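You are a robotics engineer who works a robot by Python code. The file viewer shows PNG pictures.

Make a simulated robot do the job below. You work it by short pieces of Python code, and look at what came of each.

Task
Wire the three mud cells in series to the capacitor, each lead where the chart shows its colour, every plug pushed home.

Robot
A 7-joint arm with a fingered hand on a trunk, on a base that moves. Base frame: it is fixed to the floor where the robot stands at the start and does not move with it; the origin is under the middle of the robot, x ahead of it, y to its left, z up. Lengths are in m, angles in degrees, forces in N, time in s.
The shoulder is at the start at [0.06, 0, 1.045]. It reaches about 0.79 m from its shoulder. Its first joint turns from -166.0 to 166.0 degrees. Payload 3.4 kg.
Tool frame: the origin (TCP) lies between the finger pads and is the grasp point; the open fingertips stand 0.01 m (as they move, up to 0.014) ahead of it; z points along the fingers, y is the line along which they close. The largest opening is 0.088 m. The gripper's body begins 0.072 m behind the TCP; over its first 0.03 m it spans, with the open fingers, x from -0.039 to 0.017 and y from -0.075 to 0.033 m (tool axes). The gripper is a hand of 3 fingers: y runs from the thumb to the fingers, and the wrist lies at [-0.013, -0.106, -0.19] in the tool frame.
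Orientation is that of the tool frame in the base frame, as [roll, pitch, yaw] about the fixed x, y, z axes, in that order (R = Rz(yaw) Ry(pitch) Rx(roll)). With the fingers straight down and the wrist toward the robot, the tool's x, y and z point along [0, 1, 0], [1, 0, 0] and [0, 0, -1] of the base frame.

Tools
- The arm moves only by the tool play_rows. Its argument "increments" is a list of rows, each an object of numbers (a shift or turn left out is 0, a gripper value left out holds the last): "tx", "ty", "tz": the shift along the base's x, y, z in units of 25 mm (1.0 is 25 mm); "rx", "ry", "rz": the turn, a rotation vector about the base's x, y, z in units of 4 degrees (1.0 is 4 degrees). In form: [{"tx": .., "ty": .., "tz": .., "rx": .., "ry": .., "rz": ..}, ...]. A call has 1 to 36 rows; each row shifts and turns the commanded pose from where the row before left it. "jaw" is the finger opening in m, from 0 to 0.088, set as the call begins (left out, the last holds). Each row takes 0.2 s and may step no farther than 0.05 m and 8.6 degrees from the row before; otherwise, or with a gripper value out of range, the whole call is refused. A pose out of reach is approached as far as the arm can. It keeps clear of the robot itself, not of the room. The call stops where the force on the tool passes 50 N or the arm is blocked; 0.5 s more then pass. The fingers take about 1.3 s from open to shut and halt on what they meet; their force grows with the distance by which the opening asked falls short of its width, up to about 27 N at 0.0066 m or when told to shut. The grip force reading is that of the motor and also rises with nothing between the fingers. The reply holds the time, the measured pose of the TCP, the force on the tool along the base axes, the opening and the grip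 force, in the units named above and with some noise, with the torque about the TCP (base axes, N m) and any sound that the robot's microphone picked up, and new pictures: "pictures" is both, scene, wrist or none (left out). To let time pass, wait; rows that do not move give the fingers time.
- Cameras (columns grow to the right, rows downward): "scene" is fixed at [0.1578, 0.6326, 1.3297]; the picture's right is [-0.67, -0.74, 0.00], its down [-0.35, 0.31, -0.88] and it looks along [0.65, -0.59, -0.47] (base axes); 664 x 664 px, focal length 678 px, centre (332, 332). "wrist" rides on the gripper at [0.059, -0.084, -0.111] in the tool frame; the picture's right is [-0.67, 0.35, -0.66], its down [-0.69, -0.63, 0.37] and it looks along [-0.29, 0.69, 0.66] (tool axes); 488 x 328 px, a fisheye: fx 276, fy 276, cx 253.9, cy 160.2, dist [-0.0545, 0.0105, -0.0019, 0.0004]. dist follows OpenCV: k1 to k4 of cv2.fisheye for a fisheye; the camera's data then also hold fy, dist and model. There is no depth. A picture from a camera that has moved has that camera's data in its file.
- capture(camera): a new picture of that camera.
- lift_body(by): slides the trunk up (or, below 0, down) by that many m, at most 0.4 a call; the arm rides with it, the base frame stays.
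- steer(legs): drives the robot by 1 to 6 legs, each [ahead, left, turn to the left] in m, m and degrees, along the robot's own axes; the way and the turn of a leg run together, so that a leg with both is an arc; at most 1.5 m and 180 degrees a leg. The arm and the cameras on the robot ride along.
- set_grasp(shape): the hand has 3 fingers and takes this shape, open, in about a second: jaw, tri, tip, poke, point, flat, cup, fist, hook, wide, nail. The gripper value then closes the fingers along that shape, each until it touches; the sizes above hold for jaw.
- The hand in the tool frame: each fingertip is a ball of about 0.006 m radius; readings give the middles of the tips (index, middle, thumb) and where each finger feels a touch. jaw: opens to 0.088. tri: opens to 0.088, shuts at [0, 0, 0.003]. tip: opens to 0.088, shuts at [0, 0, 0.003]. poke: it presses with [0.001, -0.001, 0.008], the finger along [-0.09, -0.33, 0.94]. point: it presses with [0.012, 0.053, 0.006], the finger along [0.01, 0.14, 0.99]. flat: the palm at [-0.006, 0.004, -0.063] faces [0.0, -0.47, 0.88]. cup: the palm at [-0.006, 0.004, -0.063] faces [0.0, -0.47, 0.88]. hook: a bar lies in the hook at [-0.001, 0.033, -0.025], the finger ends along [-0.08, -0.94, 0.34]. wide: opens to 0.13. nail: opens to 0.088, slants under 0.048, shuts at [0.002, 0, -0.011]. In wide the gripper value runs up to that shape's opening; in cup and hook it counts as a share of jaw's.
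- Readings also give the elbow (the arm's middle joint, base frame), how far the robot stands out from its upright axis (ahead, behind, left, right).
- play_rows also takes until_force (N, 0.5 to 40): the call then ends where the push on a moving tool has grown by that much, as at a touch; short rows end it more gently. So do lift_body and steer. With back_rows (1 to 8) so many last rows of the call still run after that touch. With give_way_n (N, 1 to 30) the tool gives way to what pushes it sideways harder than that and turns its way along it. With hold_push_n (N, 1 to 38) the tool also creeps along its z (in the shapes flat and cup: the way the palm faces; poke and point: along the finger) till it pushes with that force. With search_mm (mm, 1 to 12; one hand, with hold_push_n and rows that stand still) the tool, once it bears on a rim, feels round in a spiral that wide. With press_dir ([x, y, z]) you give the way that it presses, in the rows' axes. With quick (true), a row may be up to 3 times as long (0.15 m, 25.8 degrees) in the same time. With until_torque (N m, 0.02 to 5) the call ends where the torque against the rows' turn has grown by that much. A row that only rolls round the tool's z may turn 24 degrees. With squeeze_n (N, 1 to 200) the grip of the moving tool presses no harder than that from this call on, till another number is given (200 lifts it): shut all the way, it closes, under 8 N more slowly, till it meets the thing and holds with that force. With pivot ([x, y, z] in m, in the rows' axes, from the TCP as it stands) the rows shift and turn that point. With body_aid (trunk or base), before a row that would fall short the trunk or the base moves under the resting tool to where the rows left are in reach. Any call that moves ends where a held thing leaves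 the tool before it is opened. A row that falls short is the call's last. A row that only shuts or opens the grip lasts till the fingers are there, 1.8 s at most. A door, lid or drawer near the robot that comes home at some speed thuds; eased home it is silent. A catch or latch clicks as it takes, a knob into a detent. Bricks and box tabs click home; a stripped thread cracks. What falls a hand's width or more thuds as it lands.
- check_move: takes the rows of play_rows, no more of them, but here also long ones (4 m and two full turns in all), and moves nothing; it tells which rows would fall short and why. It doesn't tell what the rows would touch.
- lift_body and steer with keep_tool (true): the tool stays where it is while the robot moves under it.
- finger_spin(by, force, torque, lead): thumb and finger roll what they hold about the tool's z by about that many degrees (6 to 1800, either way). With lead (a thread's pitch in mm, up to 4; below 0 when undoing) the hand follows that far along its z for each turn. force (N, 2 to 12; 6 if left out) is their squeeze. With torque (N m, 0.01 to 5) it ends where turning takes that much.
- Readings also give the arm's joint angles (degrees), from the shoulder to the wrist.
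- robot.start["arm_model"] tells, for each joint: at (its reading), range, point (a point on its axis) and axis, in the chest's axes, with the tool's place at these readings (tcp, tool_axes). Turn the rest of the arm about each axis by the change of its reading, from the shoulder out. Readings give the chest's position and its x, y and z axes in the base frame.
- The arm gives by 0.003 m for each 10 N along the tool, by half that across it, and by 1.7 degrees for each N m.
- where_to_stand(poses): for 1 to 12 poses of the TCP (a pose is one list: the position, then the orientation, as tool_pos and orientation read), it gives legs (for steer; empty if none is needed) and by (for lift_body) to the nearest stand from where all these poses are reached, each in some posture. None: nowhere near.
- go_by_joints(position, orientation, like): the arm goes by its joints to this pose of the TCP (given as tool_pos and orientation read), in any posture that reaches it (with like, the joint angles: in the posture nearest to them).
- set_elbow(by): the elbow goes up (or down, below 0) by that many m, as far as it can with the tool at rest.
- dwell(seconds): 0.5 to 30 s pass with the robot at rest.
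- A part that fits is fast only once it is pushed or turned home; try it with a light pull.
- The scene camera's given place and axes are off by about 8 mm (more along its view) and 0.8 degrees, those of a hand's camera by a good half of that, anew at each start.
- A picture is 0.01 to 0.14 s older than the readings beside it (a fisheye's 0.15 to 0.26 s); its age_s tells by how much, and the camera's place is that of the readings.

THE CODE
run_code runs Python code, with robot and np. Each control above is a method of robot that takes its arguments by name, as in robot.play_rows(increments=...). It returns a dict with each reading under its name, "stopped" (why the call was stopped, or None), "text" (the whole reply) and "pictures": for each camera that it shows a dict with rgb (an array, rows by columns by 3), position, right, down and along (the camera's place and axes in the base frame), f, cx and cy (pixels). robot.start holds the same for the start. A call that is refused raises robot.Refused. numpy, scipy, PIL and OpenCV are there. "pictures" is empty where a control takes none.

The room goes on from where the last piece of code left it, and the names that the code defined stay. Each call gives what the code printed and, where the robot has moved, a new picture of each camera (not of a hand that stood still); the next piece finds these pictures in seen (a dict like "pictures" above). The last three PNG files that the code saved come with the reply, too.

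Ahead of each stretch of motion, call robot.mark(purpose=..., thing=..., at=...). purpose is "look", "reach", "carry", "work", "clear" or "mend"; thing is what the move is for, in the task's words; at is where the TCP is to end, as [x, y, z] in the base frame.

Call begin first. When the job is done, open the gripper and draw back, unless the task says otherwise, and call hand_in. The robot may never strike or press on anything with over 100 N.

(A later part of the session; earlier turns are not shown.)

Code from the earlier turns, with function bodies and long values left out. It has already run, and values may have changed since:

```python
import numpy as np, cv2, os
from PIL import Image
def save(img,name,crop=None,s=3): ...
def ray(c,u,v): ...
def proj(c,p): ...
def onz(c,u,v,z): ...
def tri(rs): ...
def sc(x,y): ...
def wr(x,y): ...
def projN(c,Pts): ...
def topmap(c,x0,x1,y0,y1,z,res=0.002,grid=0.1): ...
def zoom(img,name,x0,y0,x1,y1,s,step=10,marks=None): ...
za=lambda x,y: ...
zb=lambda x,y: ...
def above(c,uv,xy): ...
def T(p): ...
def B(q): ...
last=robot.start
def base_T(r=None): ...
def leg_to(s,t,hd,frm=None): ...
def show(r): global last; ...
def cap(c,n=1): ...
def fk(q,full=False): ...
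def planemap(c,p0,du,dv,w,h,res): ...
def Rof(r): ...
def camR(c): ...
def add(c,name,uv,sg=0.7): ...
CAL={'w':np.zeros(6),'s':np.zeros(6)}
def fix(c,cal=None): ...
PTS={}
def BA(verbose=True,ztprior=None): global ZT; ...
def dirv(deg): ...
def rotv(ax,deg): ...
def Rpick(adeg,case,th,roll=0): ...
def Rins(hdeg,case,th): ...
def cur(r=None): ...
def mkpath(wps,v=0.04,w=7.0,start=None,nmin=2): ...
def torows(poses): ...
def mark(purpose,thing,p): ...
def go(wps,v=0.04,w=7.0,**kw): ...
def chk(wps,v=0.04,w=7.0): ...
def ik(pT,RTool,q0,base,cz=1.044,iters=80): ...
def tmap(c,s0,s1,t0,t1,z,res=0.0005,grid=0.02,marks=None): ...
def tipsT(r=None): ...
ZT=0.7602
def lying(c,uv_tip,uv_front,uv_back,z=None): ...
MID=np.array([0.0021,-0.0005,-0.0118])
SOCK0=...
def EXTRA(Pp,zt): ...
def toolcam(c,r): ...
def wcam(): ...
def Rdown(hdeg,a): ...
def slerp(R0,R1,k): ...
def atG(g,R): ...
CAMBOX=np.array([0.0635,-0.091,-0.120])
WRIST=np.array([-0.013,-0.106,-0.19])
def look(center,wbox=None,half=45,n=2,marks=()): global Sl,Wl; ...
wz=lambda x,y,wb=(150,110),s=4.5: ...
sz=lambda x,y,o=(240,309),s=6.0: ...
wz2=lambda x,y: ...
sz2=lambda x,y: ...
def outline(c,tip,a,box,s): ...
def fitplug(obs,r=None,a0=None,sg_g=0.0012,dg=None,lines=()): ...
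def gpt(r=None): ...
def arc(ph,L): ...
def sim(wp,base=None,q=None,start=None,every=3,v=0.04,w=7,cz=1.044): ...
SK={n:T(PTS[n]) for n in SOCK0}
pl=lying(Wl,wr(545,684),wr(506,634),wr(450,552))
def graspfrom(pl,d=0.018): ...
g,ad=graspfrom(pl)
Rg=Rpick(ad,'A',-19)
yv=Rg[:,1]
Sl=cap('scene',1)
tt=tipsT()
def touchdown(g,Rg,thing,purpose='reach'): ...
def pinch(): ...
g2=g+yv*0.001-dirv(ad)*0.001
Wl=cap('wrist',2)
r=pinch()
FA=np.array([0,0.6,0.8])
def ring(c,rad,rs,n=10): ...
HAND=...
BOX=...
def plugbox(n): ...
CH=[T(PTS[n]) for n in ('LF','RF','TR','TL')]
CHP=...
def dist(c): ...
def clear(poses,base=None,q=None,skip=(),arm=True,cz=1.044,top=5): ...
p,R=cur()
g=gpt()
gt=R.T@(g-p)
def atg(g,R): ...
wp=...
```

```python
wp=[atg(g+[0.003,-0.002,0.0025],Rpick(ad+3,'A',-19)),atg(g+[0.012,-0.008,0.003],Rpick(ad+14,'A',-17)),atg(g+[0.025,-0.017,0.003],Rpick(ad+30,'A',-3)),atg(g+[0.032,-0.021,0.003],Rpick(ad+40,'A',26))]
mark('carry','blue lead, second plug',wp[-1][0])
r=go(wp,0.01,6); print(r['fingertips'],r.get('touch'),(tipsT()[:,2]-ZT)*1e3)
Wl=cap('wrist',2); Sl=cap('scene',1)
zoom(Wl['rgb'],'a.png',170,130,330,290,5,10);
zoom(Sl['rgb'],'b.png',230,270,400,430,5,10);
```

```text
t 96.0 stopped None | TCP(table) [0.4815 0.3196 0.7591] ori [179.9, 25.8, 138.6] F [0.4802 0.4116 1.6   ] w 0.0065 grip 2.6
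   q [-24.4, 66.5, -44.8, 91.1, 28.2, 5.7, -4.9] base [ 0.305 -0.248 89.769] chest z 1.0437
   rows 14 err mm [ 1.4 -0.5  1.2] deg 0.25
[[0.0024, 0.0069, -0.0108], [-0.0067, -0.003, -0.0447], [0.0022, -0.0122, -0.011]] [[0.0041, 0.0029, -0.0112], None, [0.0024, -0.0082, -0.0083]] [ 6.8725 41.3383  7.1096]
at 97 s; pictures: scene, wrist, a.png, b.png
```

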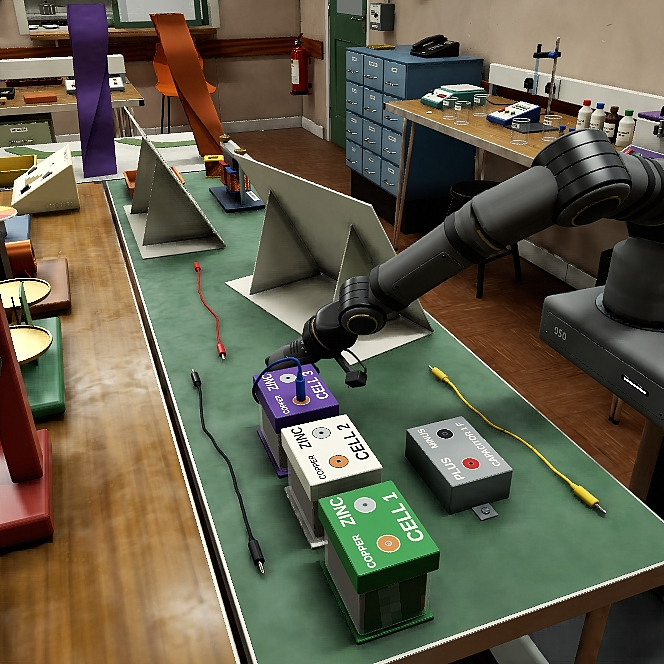

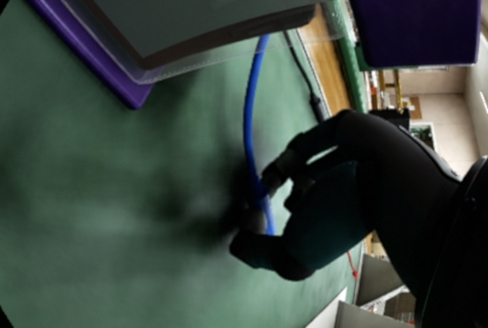

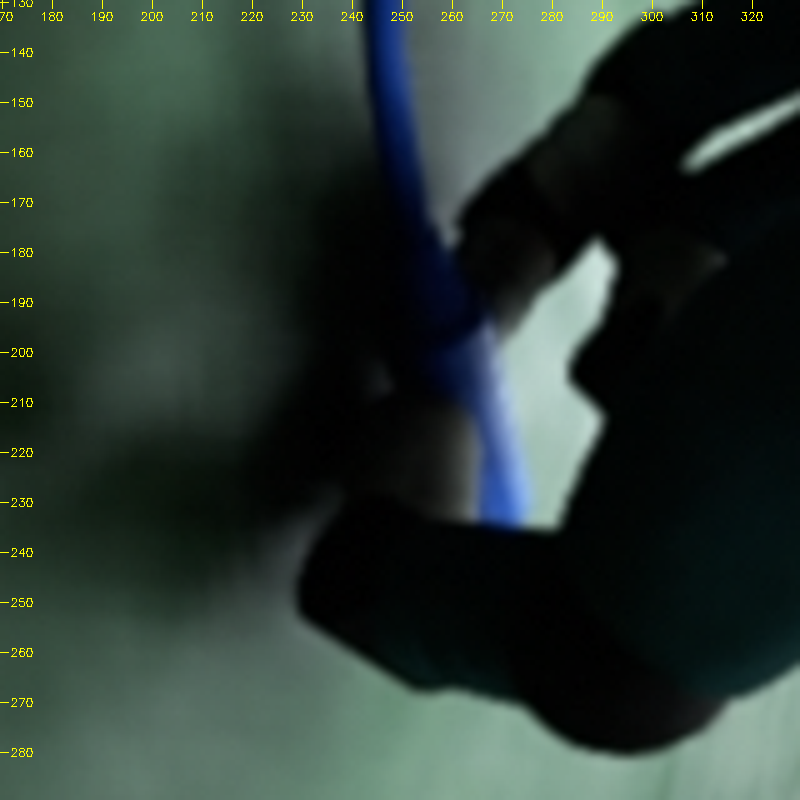

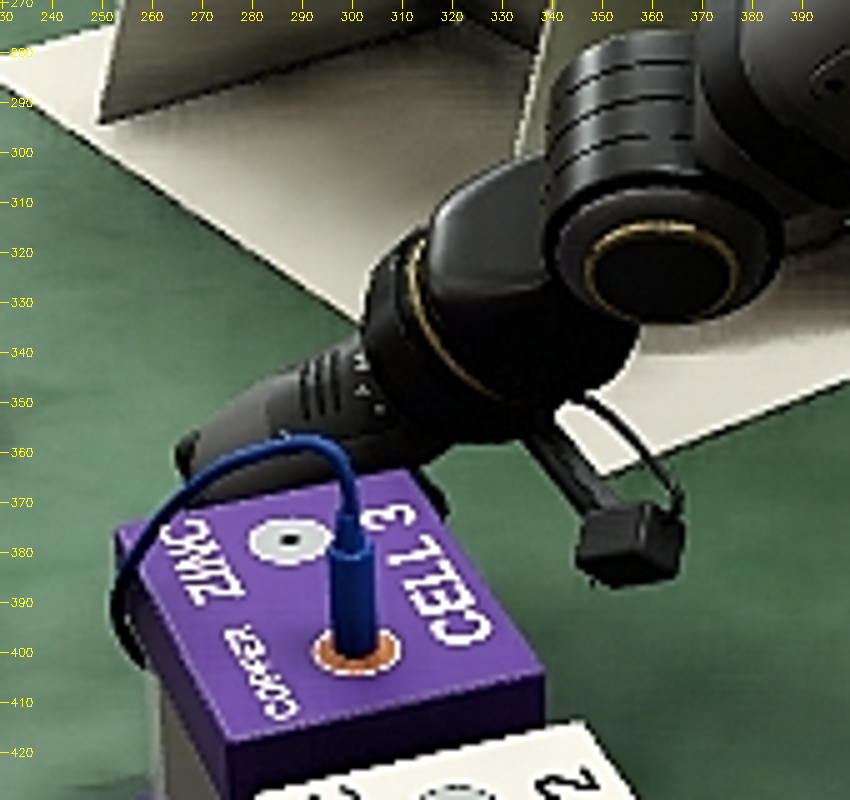

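```python
p,R=cur(); g=gpt(); gt=R.T@(g-p)
aA=lambda th:np.array([-np.cos(np.radians(th)),0,np.sin(np.radians(th))])
Rf=Rdown(112,aA(20)); S=SK['c2zn']
wp=[atg(g+[0,0,0.04],R),atg([0.455,0.315,0.87],slerp(R,Rf,0.15)),atg([0.39,0.31,0.93],slerp(R,Rf,0.5)),atg([0.30,0.312,0.945],slerp(R,Rf,0.85)),atg([0.25,0.335,0.93],Rf),atg(S+[0,0,0.039+0.017],Rf)]
sim(wp,v=0.03,w=6); clear(mkpath(wp,0.03,6)); clear([atg(S+[0,0,0.022],Rf)]); chk(wp,0.03,6);
```

```text
0 [-24.  66. -45.  91.  28.   5.  -5.] err 0.0 0.0 elbow [0.23 0.05 1.13] wrist [0.379 0.243 0.935] cam [0.348 0.269 0.839]
3 [-25.  55. -46.  96.  27.   8.  -7.] err 0.0 0.0 elbow [0.23 0.03 1.17] wrist [0.384 0.236 0.996] cam [0.349 0.268 0.903]
6 [-24.  38. -42. 106.  31.   4.  -6.] err 0.0 0.0 elbow [ 0.25 -0.01  1.23] wrist [0.382 0.206 1.05 ] cam [0.334 0.26  0.975]
9 [-18.  26. -32. 114.  35.  -3.  -2.] err 0.0001 0.0 elbow [ 0.28 -0.05  1.27] wrist [0.372 0.178 1.069] cam [0.317 0.25  1.017]
12 [ -2.  19. -10. 121.  31. -15.  13.] err 0.0 0.0 elbow [ 0.31 -0.07  1.28] wrist [0.35  0.151 1.064] cam [0.296 0.237 1.039]
15 [  2.  18.   0. 127.  28. -29.  33.] err 0.0 0.0 elbow [ 0.31 -0.07  1.28] wrist [0.315 0.131 1.045] cam [0.268 0.224 1.049]
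18 [ -2.  23.   7. 129.  33. -45.  49.] err 0.0 0.0 elbow [ 0.3  -0.05  1.27] wrist [0.264 0.121 1.013] cam [0.231 0.215 1.045]
21 [ -6.  38.  11. 117.  39. -57.  56.] err 0.0 0.0 elbow [ 0.28 -0.    1.23] wrist [0.209 0.149 0.965] cam [0.188 0.24  1.013]
22 [ -7.  40.  11. 115.  39. -57.  55.] err 0.0 0.0 elbow [0.28 0.   1.22] wrist [0.205 0.156 0.958] cam [0.184 0.246 1.006]
clear: [(('flange', 'c3'), 13, 0), (('fing', 'p_c3cu'), 13, 21), (('cam', 'c3'), 24, 0), (('palm', 'c3'), 26, 0), (('palm', 'p_c3cu'), 34, 22)] ik err 0.0001 q [ -7.  40.  11. 115.  39. -57.  55.]
clear: [(('fing', 'c3'), 4, 0), (('fing', 'c2'), 8, 0), (('fing', 'p_c3cu'), 9, 0), (('thumb', 'c2'), 12, 0), (('palm', 'c3'), 13, 0)] ik err 0.0 q [ -5.  47.  12. 112.  36. -61.  57.]
22 every row is in reach
fingertips at the last pose, as now bent (base frame): [[0.66, 0.198, 0.912], [0.65, 0.161, 0.914], [0.641, 0.197, 0.912]]
at 98 s; pictures: scene, wrist
```

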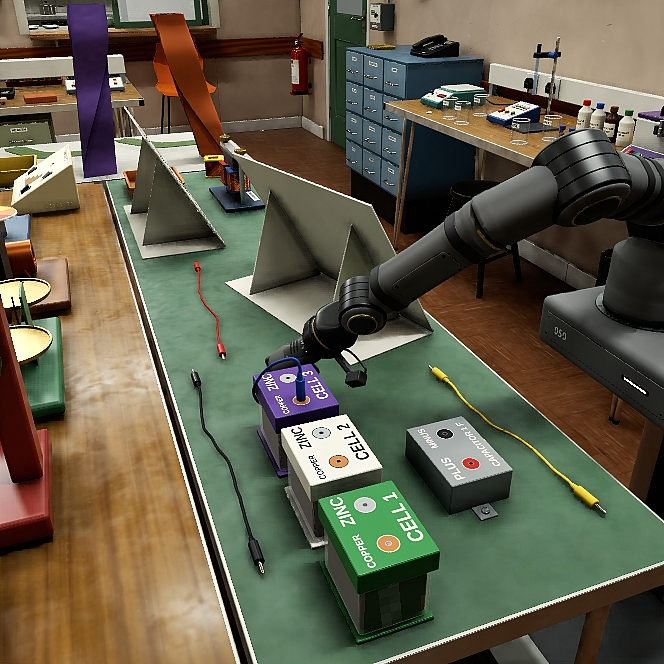

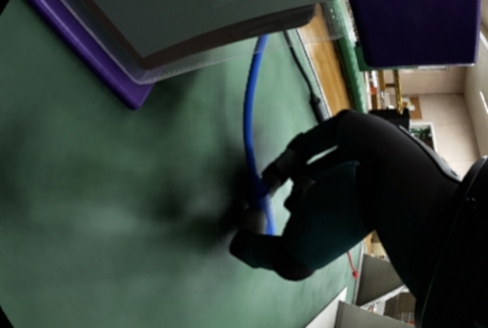

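```python
mark('carry','blue lead, second plug',wp[-1][0])
r=go(wp,0.03,6,jaw=0.0,squeeze_n=15); print(r['fingertips'],r.get('touch'))
look(S,(190,150,330,290),half=50)
```

```text
t 101.2 stopped stopped in row 15: the held thing left the tool; the commanded pose is now the measured one | TCP(table) [0.3681 0.3157 0.9277] ori [168.1, -32.2, 115.0] F [-0.2366 -0.7443  0.5   ] w 0.0 grip 15.1
   q [0.7, 18.2, -5.8, 123.4, 27.8, -18.9, 21.4] base [ 0.305 -0.248 89.769] chest z 1.0437
   rows 22 err mm [-133.7   49.   -22.3] deg 41.23
[[0.0041, 0.0022, -0.0122], [-0.0073, -0.0015, -0.0489], [0.0021, -0.0062, -0.0126]] None
scene crop 270 357 7.2 wrist crop (190, 150, 330, 290) 5.142857142857143
at 101 s; pictures: scene, wrist, a.png
```

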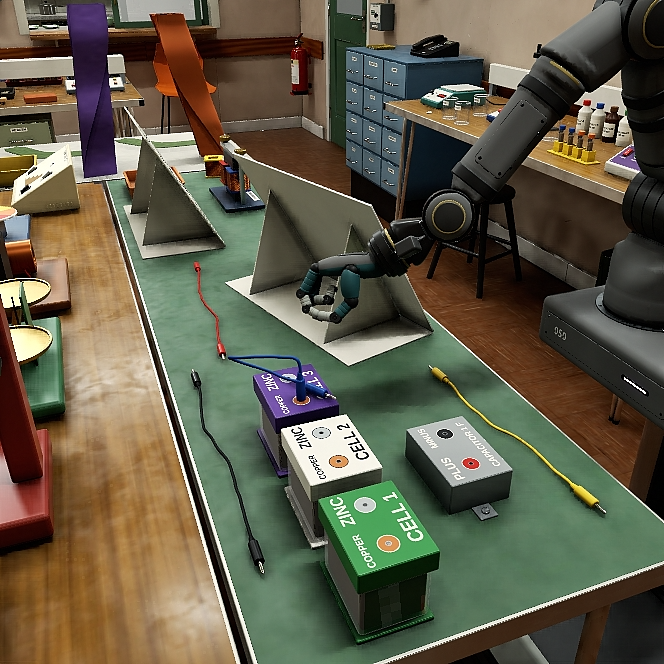

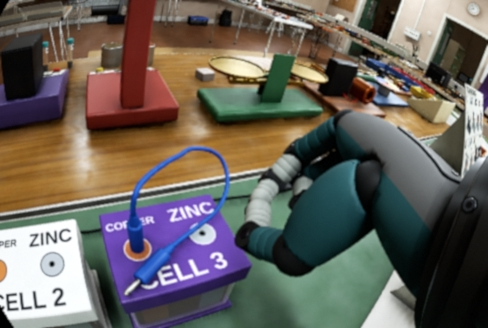

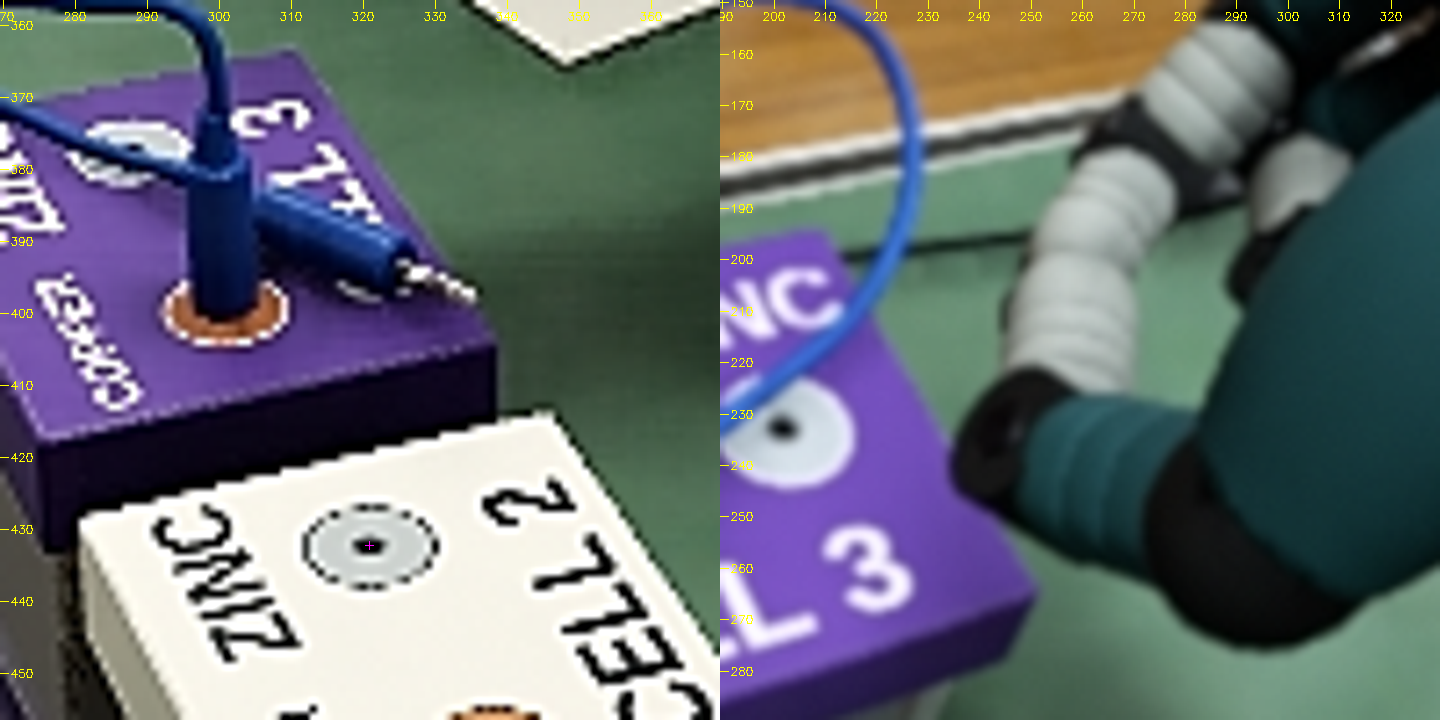

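```python
print(last['text'][-200:])
Wl=cap('wrist',3); Sl=cap('scene',3)
ZL=SK['c3cu'][2]
Image.fromarray(tmap(Wl,0.22,0.42,0.29,0.47,ZL+0.006,0.0002,0.01)).save('a.png')
zoom(Wl['rgb'],'b.png',0,130,270,328,4,10)
zoom(Sl['rgb'],'c.png',210,330,370,450,6,10);
```

```text
87, -0.3884, 1.0437]
chest axes: [[0.3779, 0.9259, 0.0002], [-0.9259, 0.3779, -0.0004], [-0.0005, 0.0, 1.0]]
stopped in row 15: the held thing left the tool; the commanded pose is now the measured one
at 101 s; pictures: a.png, b.png, c.png
```

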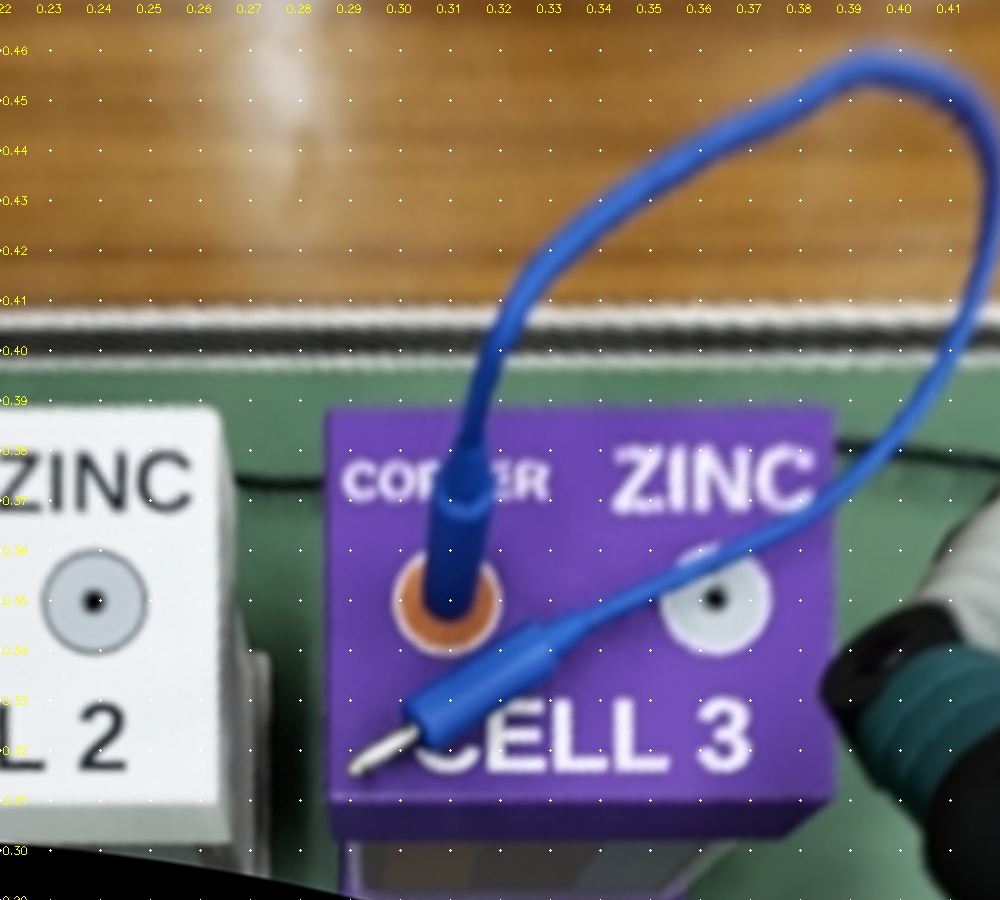

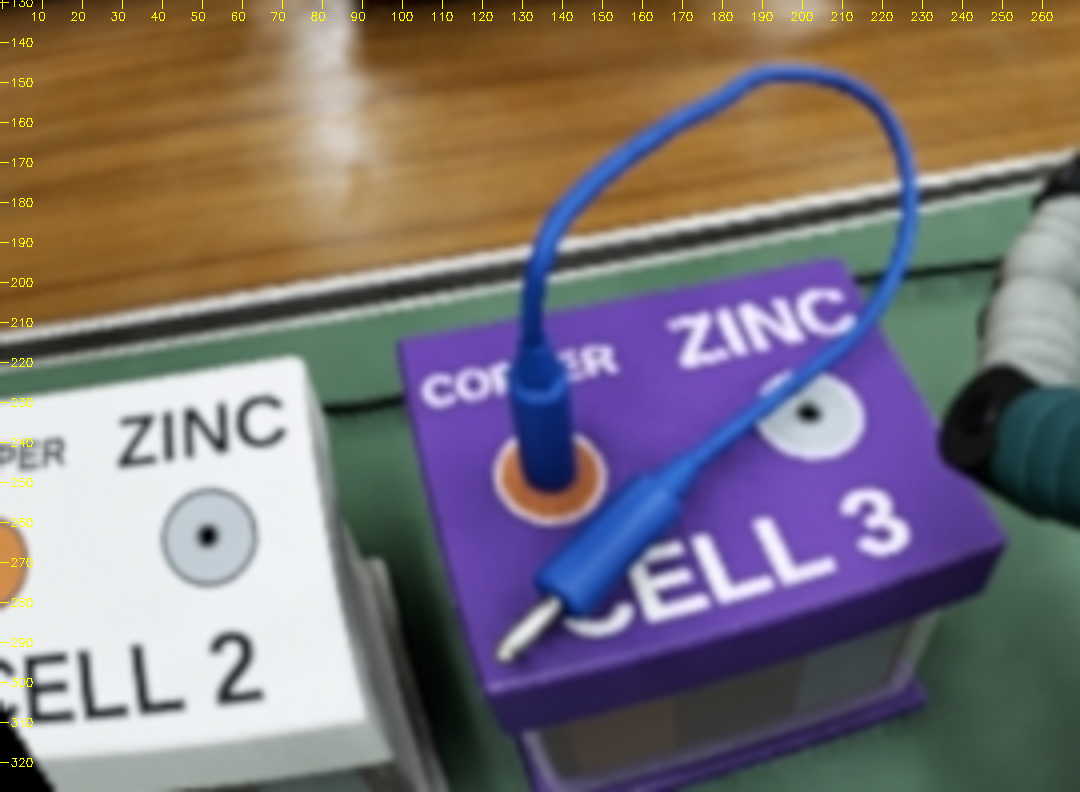

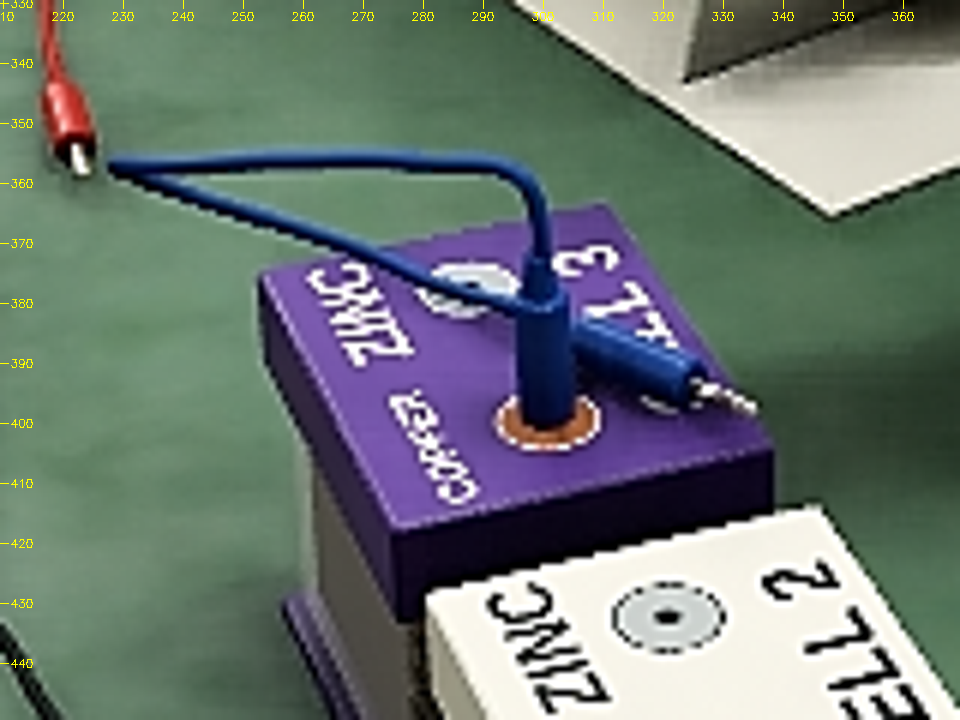

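```python
wq=lambda x,y:(x/4-.5,130+y/4-.5)
add(Wl,'c2zn',wq(208,537),0.3); add(Wl,'c3zn',wq(810.5,414),0.4)
BA(False,0.7605); SK={n:T(PTS[n]) for n in SOCK0}; print(SK['c2zn'],SK['c3cu'],SK['c3zn'],CAL)
ZL=SK['c3cu'][2]
pl=lying(Wl,wq(500,660),wq(561,598),wq(665,492),ZL+0.0057); print(pl,np.linalg.norm(pl[0]-pl[1]),np.linalg.norm(pl[1]-pl[2]))
sq=lambda x,y:(210+x/6-.5,330+y/6-.5)
print('scene',lying(Sl,sq(757,410),sq(694,384),sq(590,335),ZL+0.0057))
g,ad=graspfrom(pl,0.014); print(g,ad)
for off in (20,28,35):
    Rg=Rpick(ad+off,'A',0); print(off,'seated plug in tool axes',Rg.T@(SK['c3cu']-g))
Rg=Rpick(ad+28,'A',0); gt=MID
base=(0.36,-0.185,90); p,R=cur(); q=last['joint angles']
for k in np.linspace(0,1,5): q,e1,e2,pts=ik(p,R,q,(0.305+k*0.055,-0.248+k*0.063,90))
wp=[atg([0.335,0.315,0.945],slerp(R,Rg,0.6)),atg(g+dirv(ad+28)*0.008+[0,0,0.065],Rg),atg(g+dirv(ad+28)*0.003+[0,0,0.025],Rg)]
sim(wp+[atg(g,Rg)],base,q,(p,R)); clear(mkpath(wp+[atg(g,Rg)]),base,q,skip=[('thumb','c3'),('fing','c3')]);
```

```text
[0.2365 0.3544 0.8547] [0.3085 0.356  0.8551] [0.3657 0.3552 0.8548] {'w': array([-0.0014, -0.0023, -0.0019, -0.0082,  0.001 , -0.0057]), 's': array([ 0.0022, -0.0058,  0.0165, -0.0036,  0.0052,  0.0087])}
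[array([0.2897, 0.3164, 0.8608]), array([0.3039, 0.3254, 0.8608]), array([0.3294, 0.3417, 0.8608])] 0.016828336232683223 0.03028162298531441
scene [array([0.2886, 0.3162, 0.8608]), array([0.3025, 0.325 , 0.8608]), array([0.3283, 0.3392, 0.8608])]
[0.3158 0.333  0.8608] -147.50270359216051
20 seated plug in tool axes [ 0.0138 -0.0198  0.0057]
28 seated plug in tool axes [ 0.0164 -0.0177  0.0057]
35 seated plug in tool axes [ 0.0184 -0.0155  0.0057]
0 [ -9.   7.  -5. 139.  42. -26.  14.] err 0.0 0.0 elbow [ 0.35 -0.06  1.3 ] wrist [0.343 0.144 1.06 ] cam [0.29  0.233 1.045]
3 [-16.   8.  -5. 132.  87. -30. -18.] err 0.0 0.0 elbow [ 0.34 -0.05  1.3 ] wrist [0.303 0.168 1.081] cam [0.269 0.264 1.057]
6 [-17.  15.  -0. 117. 121. -48. -37.] err 0.0 0.0 elbow [ 0.33 -0.03  1.29] wrist [0.257 0.214 1.104] cam [0.251 0.311 1.066]
9 [-15.  25.   5.  99. 137. -68. -41.] err 0.0 0.0 elbow [0.32 0.01 1.27] wrist [0.226 0.271 1.118] cam [0.247 0.359 1.066]
12 [-10.  40.  11.  78. 145. -89. -37.] err 0.0 0.0 elbow [0.32 0.06 1.22] wrist [0.21  0.336 1.114] cam [0.253 0.406 1.049]
15 [ -9.  53.  13.  67. 146. -91. -33.] err 0.0 0.0 elbow [0.32 0.1  1.17] wrist [0.216 0.371 1.051] cam [0.267 0.43  0.982]
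16 [ -9.  55.  12.  66. 146. -90. -33.] err 0.0002 0.0 elbow [0.32 0.1  1.17] wrist [0.217 0.372 1.039] cam [0.267 0.431 0.969]
clear: [(('thumb', 'p_c3cu'), 1, 16), (('thumb', 'c2'), 14, 16), (('palm', 'p_c3cu'), 16, 16), (('fing', 'p_c3cu'), 27, 16), (('palm', 'c3'), 41, 16)] ik err 0.0002 q [ -9.  55.  12.  66. 146. -90. -33.]
at 101 s; pictures: none, as the robot has not moved
```

```python
p,R=cur(); mark('mend','blue lead, second plug',p)
r=robot.steer(legs=[leg_to(0.36,-0.185,90)],keep_tool=True); show(r); print(r['text'][-100:])
OFF=32; Rg=Rpick(ad+OFF,'A',0); p,R=cur()
wp=[atg([0.335,0.315,0.945],slerp(R,Rg,0.6)),atg(g+dirv(ad+OFF)*0.012+[0,0,0.068],Rg),atg(g+dirv(ad+OFF)*0.006+[0,0,0.03],Rg)]
rc=chk(wp+[atg(g,Rg)])
if 'every row is in reach' in rc['text']:
    mark('mend','blue lead, second plug',g-Rg@MID)
    r=go(wp,jaw=0.025); print(r['fingertips'])
    Wl=cap('wrist',3); Sl=cap('scene',2); tt=tipsT(); print(tt)
    zoom(Wl['rgb'],'a.png',140,140,340,300,5,10,[proj(fix(Wl),B(x)) for x in pl+[g]])
    zoom(Sl['rgb'],'b.png',230,300,400,430,6,10,[proj(fix(Sl),B(x)) for x in pl+list(tt)]);
```

```text
t 103.7 stopped None | TCP(table) [0.3691 0.3137 0.9284] ori [168.0, -32.1, 115.2] F [-0.7066  0.144   0.5   ] w 0.0 grip 15.0
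   q [-8.6, 7.4, -5.0, 138.7, 42.2, -26.4, 13.6] base [ 0.363 -0.181 89.969] chest z 1.0445
 1.0445]
chest axes: [[0.3752, 0.9269, 0.0005], [-0.9269, 0.3752, -0.0006], [-0.0007, -0.0002, 1.0]]
15 every row is in reach
fingertips at the last pose, as now bent (base frame): [[0.719, 0.147, 0.861], [0.708, 0.143, 0.898], [0.712, 0.152, 0.861]]
t 107.2 stopped None | TCP(table) [0.3095 0.3267 0.8773] ori [179.9, 0.1, 42.4] F [-0.8335 -0.3396 -0.1   ] w 0.0251 grip 0.1
   q [-13.2, 49.9, 6.6, 69.2, 149.4, -89.8, -37.8] base [ 0.363 -0.181 89.969] chest z 1.045
   rows 14 err mm [ 3.2 -1.2  1.7] deg 0.16
[[0.002, 0.0185, -0.0098], [-0.008, -0.0034, -0.0401], [0.0015, -0.0187, -0.012]]
[[0.3271 0.3206 0.8871]
 [0.303  0.321  0.9174]
 [0.2933 0.3361 0.8893]]
at 107 s; pictures: scene, wrist, a.png, b.png
```

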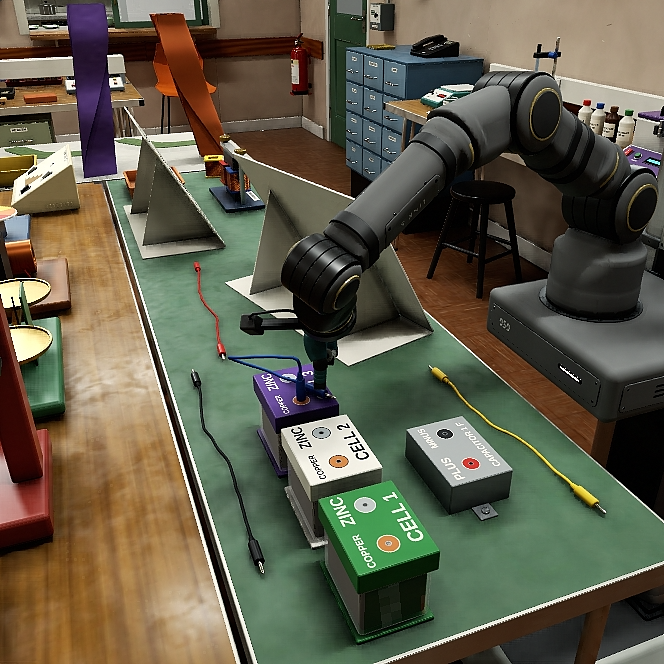

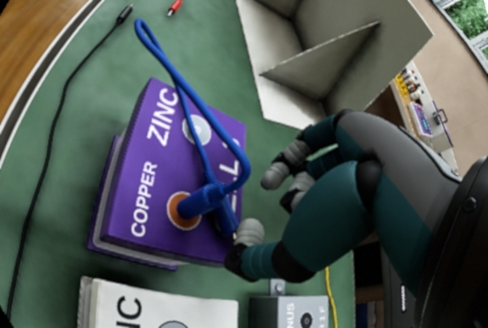

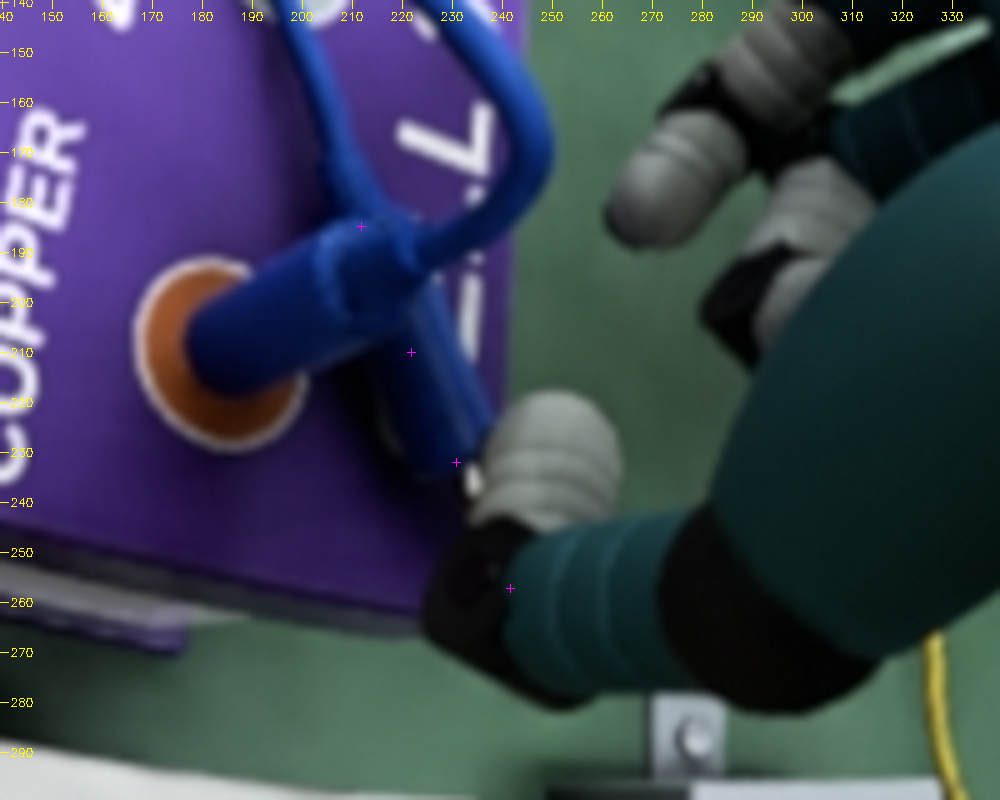

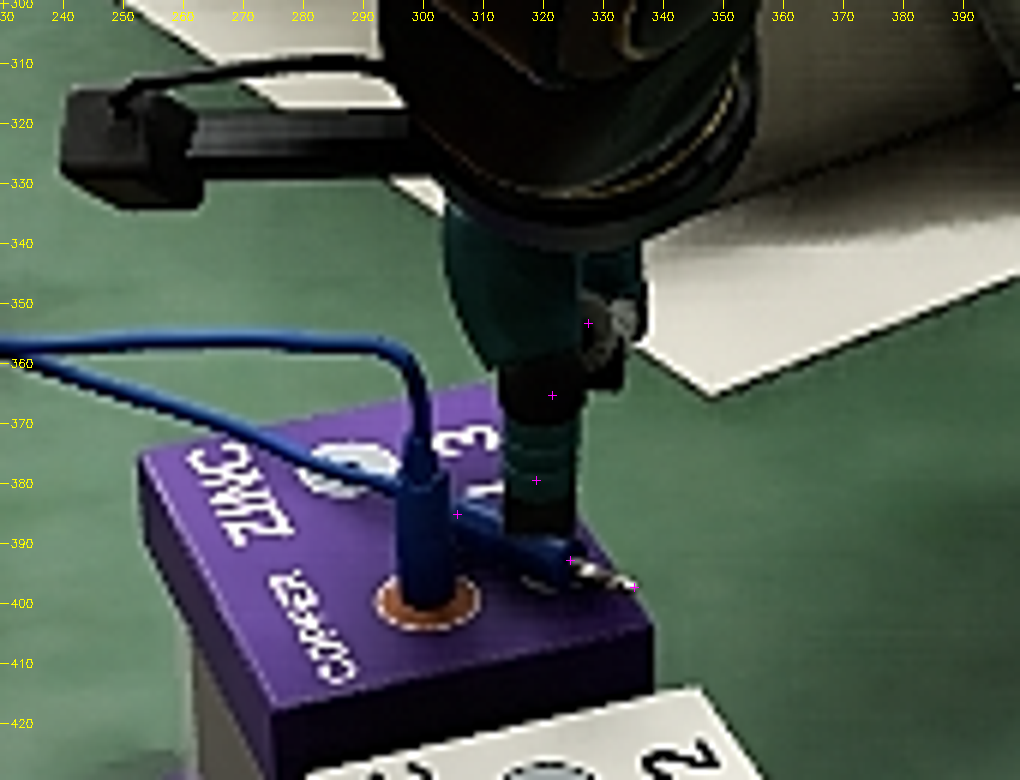

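```python
def tipmid(r=None):
    ft=np.array((r or last)['fingertips']); return (ft[0]+ft[2])/2
def touchdown(g,Rg,thing,purpose='reach',zs=None,stage=0.012):
    zs=ZT if zs is None else zs
    mid=(tipmid()+MID)/2
    tcp=np.array([g[0],g[1],zs+0.006])-Rg@mid; mark(purpose,thing,tcp)
    p,R=cur(); t1=tcp+[0,0,stage]
    if p[2]-t1[2]>0.003:
        poses=[(p,R),(p+(t1-p)*[0.6,0.6,0.35],slerp(R,Rg,0.6)),(p+(t1-p)*[1,1,0.75],Rg),(t1,Rg)]
        r=robot.play_rows(increments=torows(poses)); show(r); print('  stage err',((t1-cur()[0])*1e3).round(1))
    p,R=cur(); h0=p[2]-tcp[2]
    poses=[(p,R)]+[(tcp+[0,0,h],Rg) for h in (0.009,0.005,0.002,0.0,-0.002,-0.004,-0.006) if h<h0-0.001]
    r=robot.play_rows(increments=torows(poses),until_force=3); show(r); print(r.get('touch')); tt=tipsT(); print('tip heights',(tt[[0,2],2]-zs)*1e3,'mid-g',((tt[0]+tt[2])/2-g)*1e3)
    return r
Rg=Rpick(ad+OFF,'A',0,2)
r=touchdown(g,Rg,'blue lead, second plug','mend',ZL)
Wl=cap('wrist',2); Sl=cap('scene',2)
Image.fromarray(np.hstack([zoom(Sl['rgb'],None,270,340,360,430,8,10),zoom(Wl['rgb'],None,180,130,324,274,5,10)])).save('a.png')
```

```text
t 108.3 stopped None | TCP(table) [0.318  0.3303 0.8637] ori [178.2, -0.1, 42.2] F [-0.5042  0.4424  0.2   ] w 0.0251 grip 0.0
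   q [-13.2, 53.0, 6.0, 67.2, 148.2, -89.8, -37.6] base [ 0.363 -0.181 89.969] chest z 1.045
  stage err [-2.4  0.7 -2. ]
t 110.0 stopped stopped in row 6: the force on the tool changed by as much as was asked; the commanded pose now lies on the row's line, as far along as the tool got | TCP(table) [0.3153 0.3324 0.8502] ori [178.2, -0.1, 42.4] F [-0.6619 -1.0256  2.5   ] w 0.0254 grip 0.0
   q [-13.3, 54.8, 6.3, 66.5, 148.0, -88.9, -36.9] base [ 0.363 -0.181 89.969] chest z 1.045
[None, None, [0.0009, -0.0193, -0.0052]]
tip heights [7.1041 6.5314] mid-g [-0.107   1.1616  1.1177]
at 110 s; pictures: scene, wrist, a.png
```

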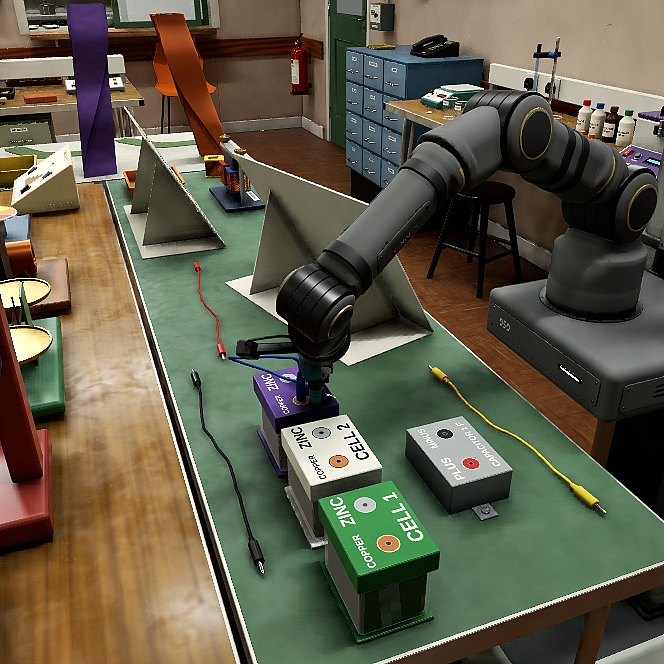

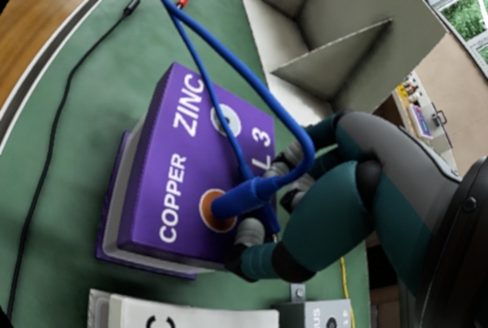

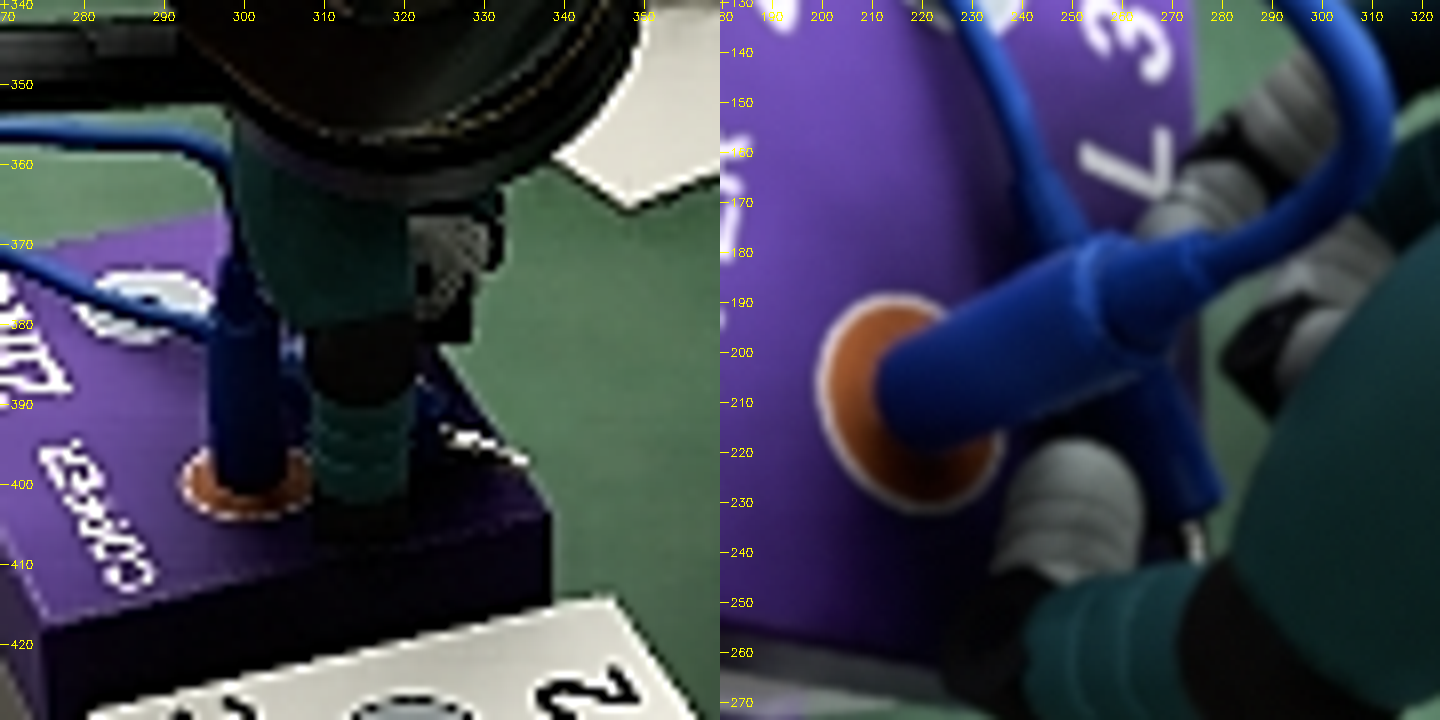

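```python
def pinch(zs=None,sq=7):
    zs=ZT if zs is None else zs
    r=robot.play_rows(increments=[{}]*6,jaw=0.0,squeeze_n=sq,hold_push_n=4,press_dir=[0,0,-1]); show(r); print(r['fingertips'],r.get('touch')); tt=tipsT(); print('tip heights',(tt[[0,2],2]-zs)*1e3); return r
r=pinch(ZL)
Wl=cap('wrist',2); Sl=cap('scene',2)
Image.fromarray(np.hstack([zoom(Sl['rgb'],None,270,340,360,430,8,10),zoom(Wl['rgb'],None,180,130,324,274,5,10)])).save('a.png')
```

```text
t 112.3 stopped None | TCP(table) [0.3164 0.3326 0.8495] ori [178.2, -0.1, 42.4] F [0.0892 0.5762 3.6   ] w 0.0089 grip 6.9
   q [-13.2, 54.9, 6.3, 66.5, 147.9, -88.8, -36.8] base [ 0.363 -0.181 89.969] chest z 1.045
[[0.0028, 0.0078, -0.0111], [-0.0066, -0.0021, -0.0494], [0.001, -0.0119, -0.0119]] [[0.0037, 0.0047, -0.0101], None, [0.0018, -0.0089, -0.0106]]
tip heights [5.7665 5.9441]
at 112 s; pictures: scene, wrist, a.png
```

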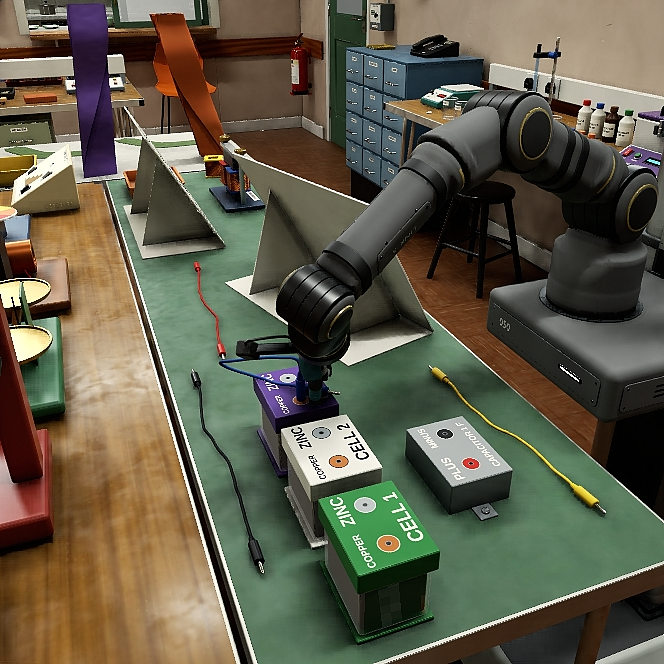

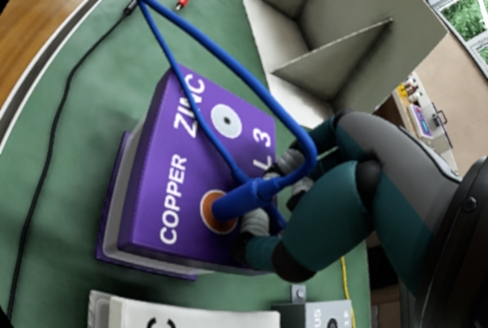

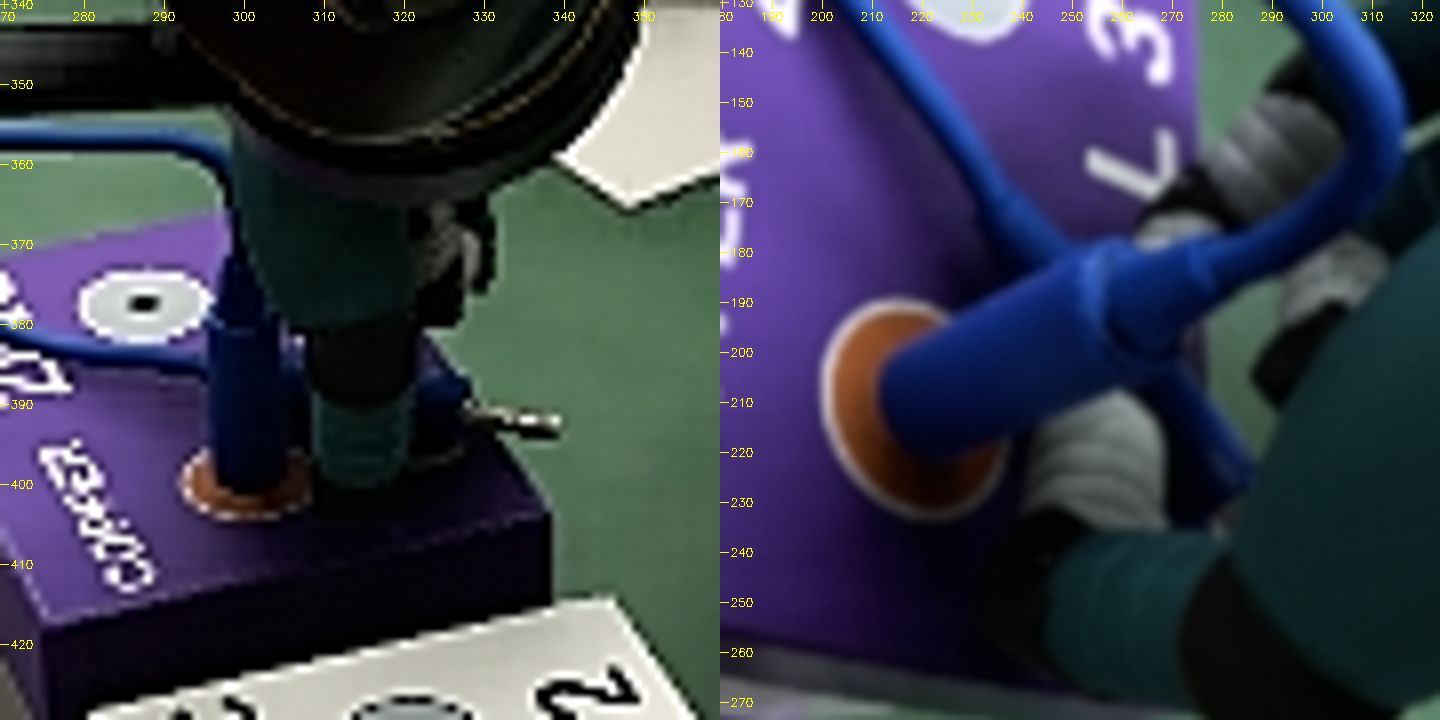

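```python
p,R=cur(); g=gpt(); gt=R.T@(g-p); av=dirv(ad+OFF)
wp=[atg(g+av*0.004+[0,0,0.008],R),atg(g+av*0.022+[0,0,0.03],R)]
mark('carry','blue lead, second plug',wp[-1][0])
r=go(wp,0.01); print(r['fingertips'],r.get('touch'))
Wl=cap('wrist',2); Sl=cap('scene',2)
Image.fromarray(np.hstack([zoom(Sl['rgb'],None,280,330,370,420,8,10),zoom(Wl['rgb'],None,200,150,320,270,6,10)])).save('a.png')
```

```text
t 113.9 stopped None | TCP(table) [0.3068 0.3116 0.8775] ori [178.2, -0.1, 42.4] F [ 0.3876  0.3739 -0.5   ] w 0.0082 grip 7.0
   q [-13.8, 48.0, 7.5, 73.2, 148.6, -89.8, -35.2] base [ 0.363 -0.181 89.969] chest z 1.045
   rows 6 err mm [0.1 1.2 2. ] deg 0.0
[[0.0028, 0.0078, -0.0111], [-0.0073, -0.0028, -0.0498], [0.0017, -0.0122, -0.0123]] [[0.0034, 0.0051, -0.0114], None, [0.0003, -0.0074, -0.0116]]
at 114 s; pictures: scene, wrist, a.png
```

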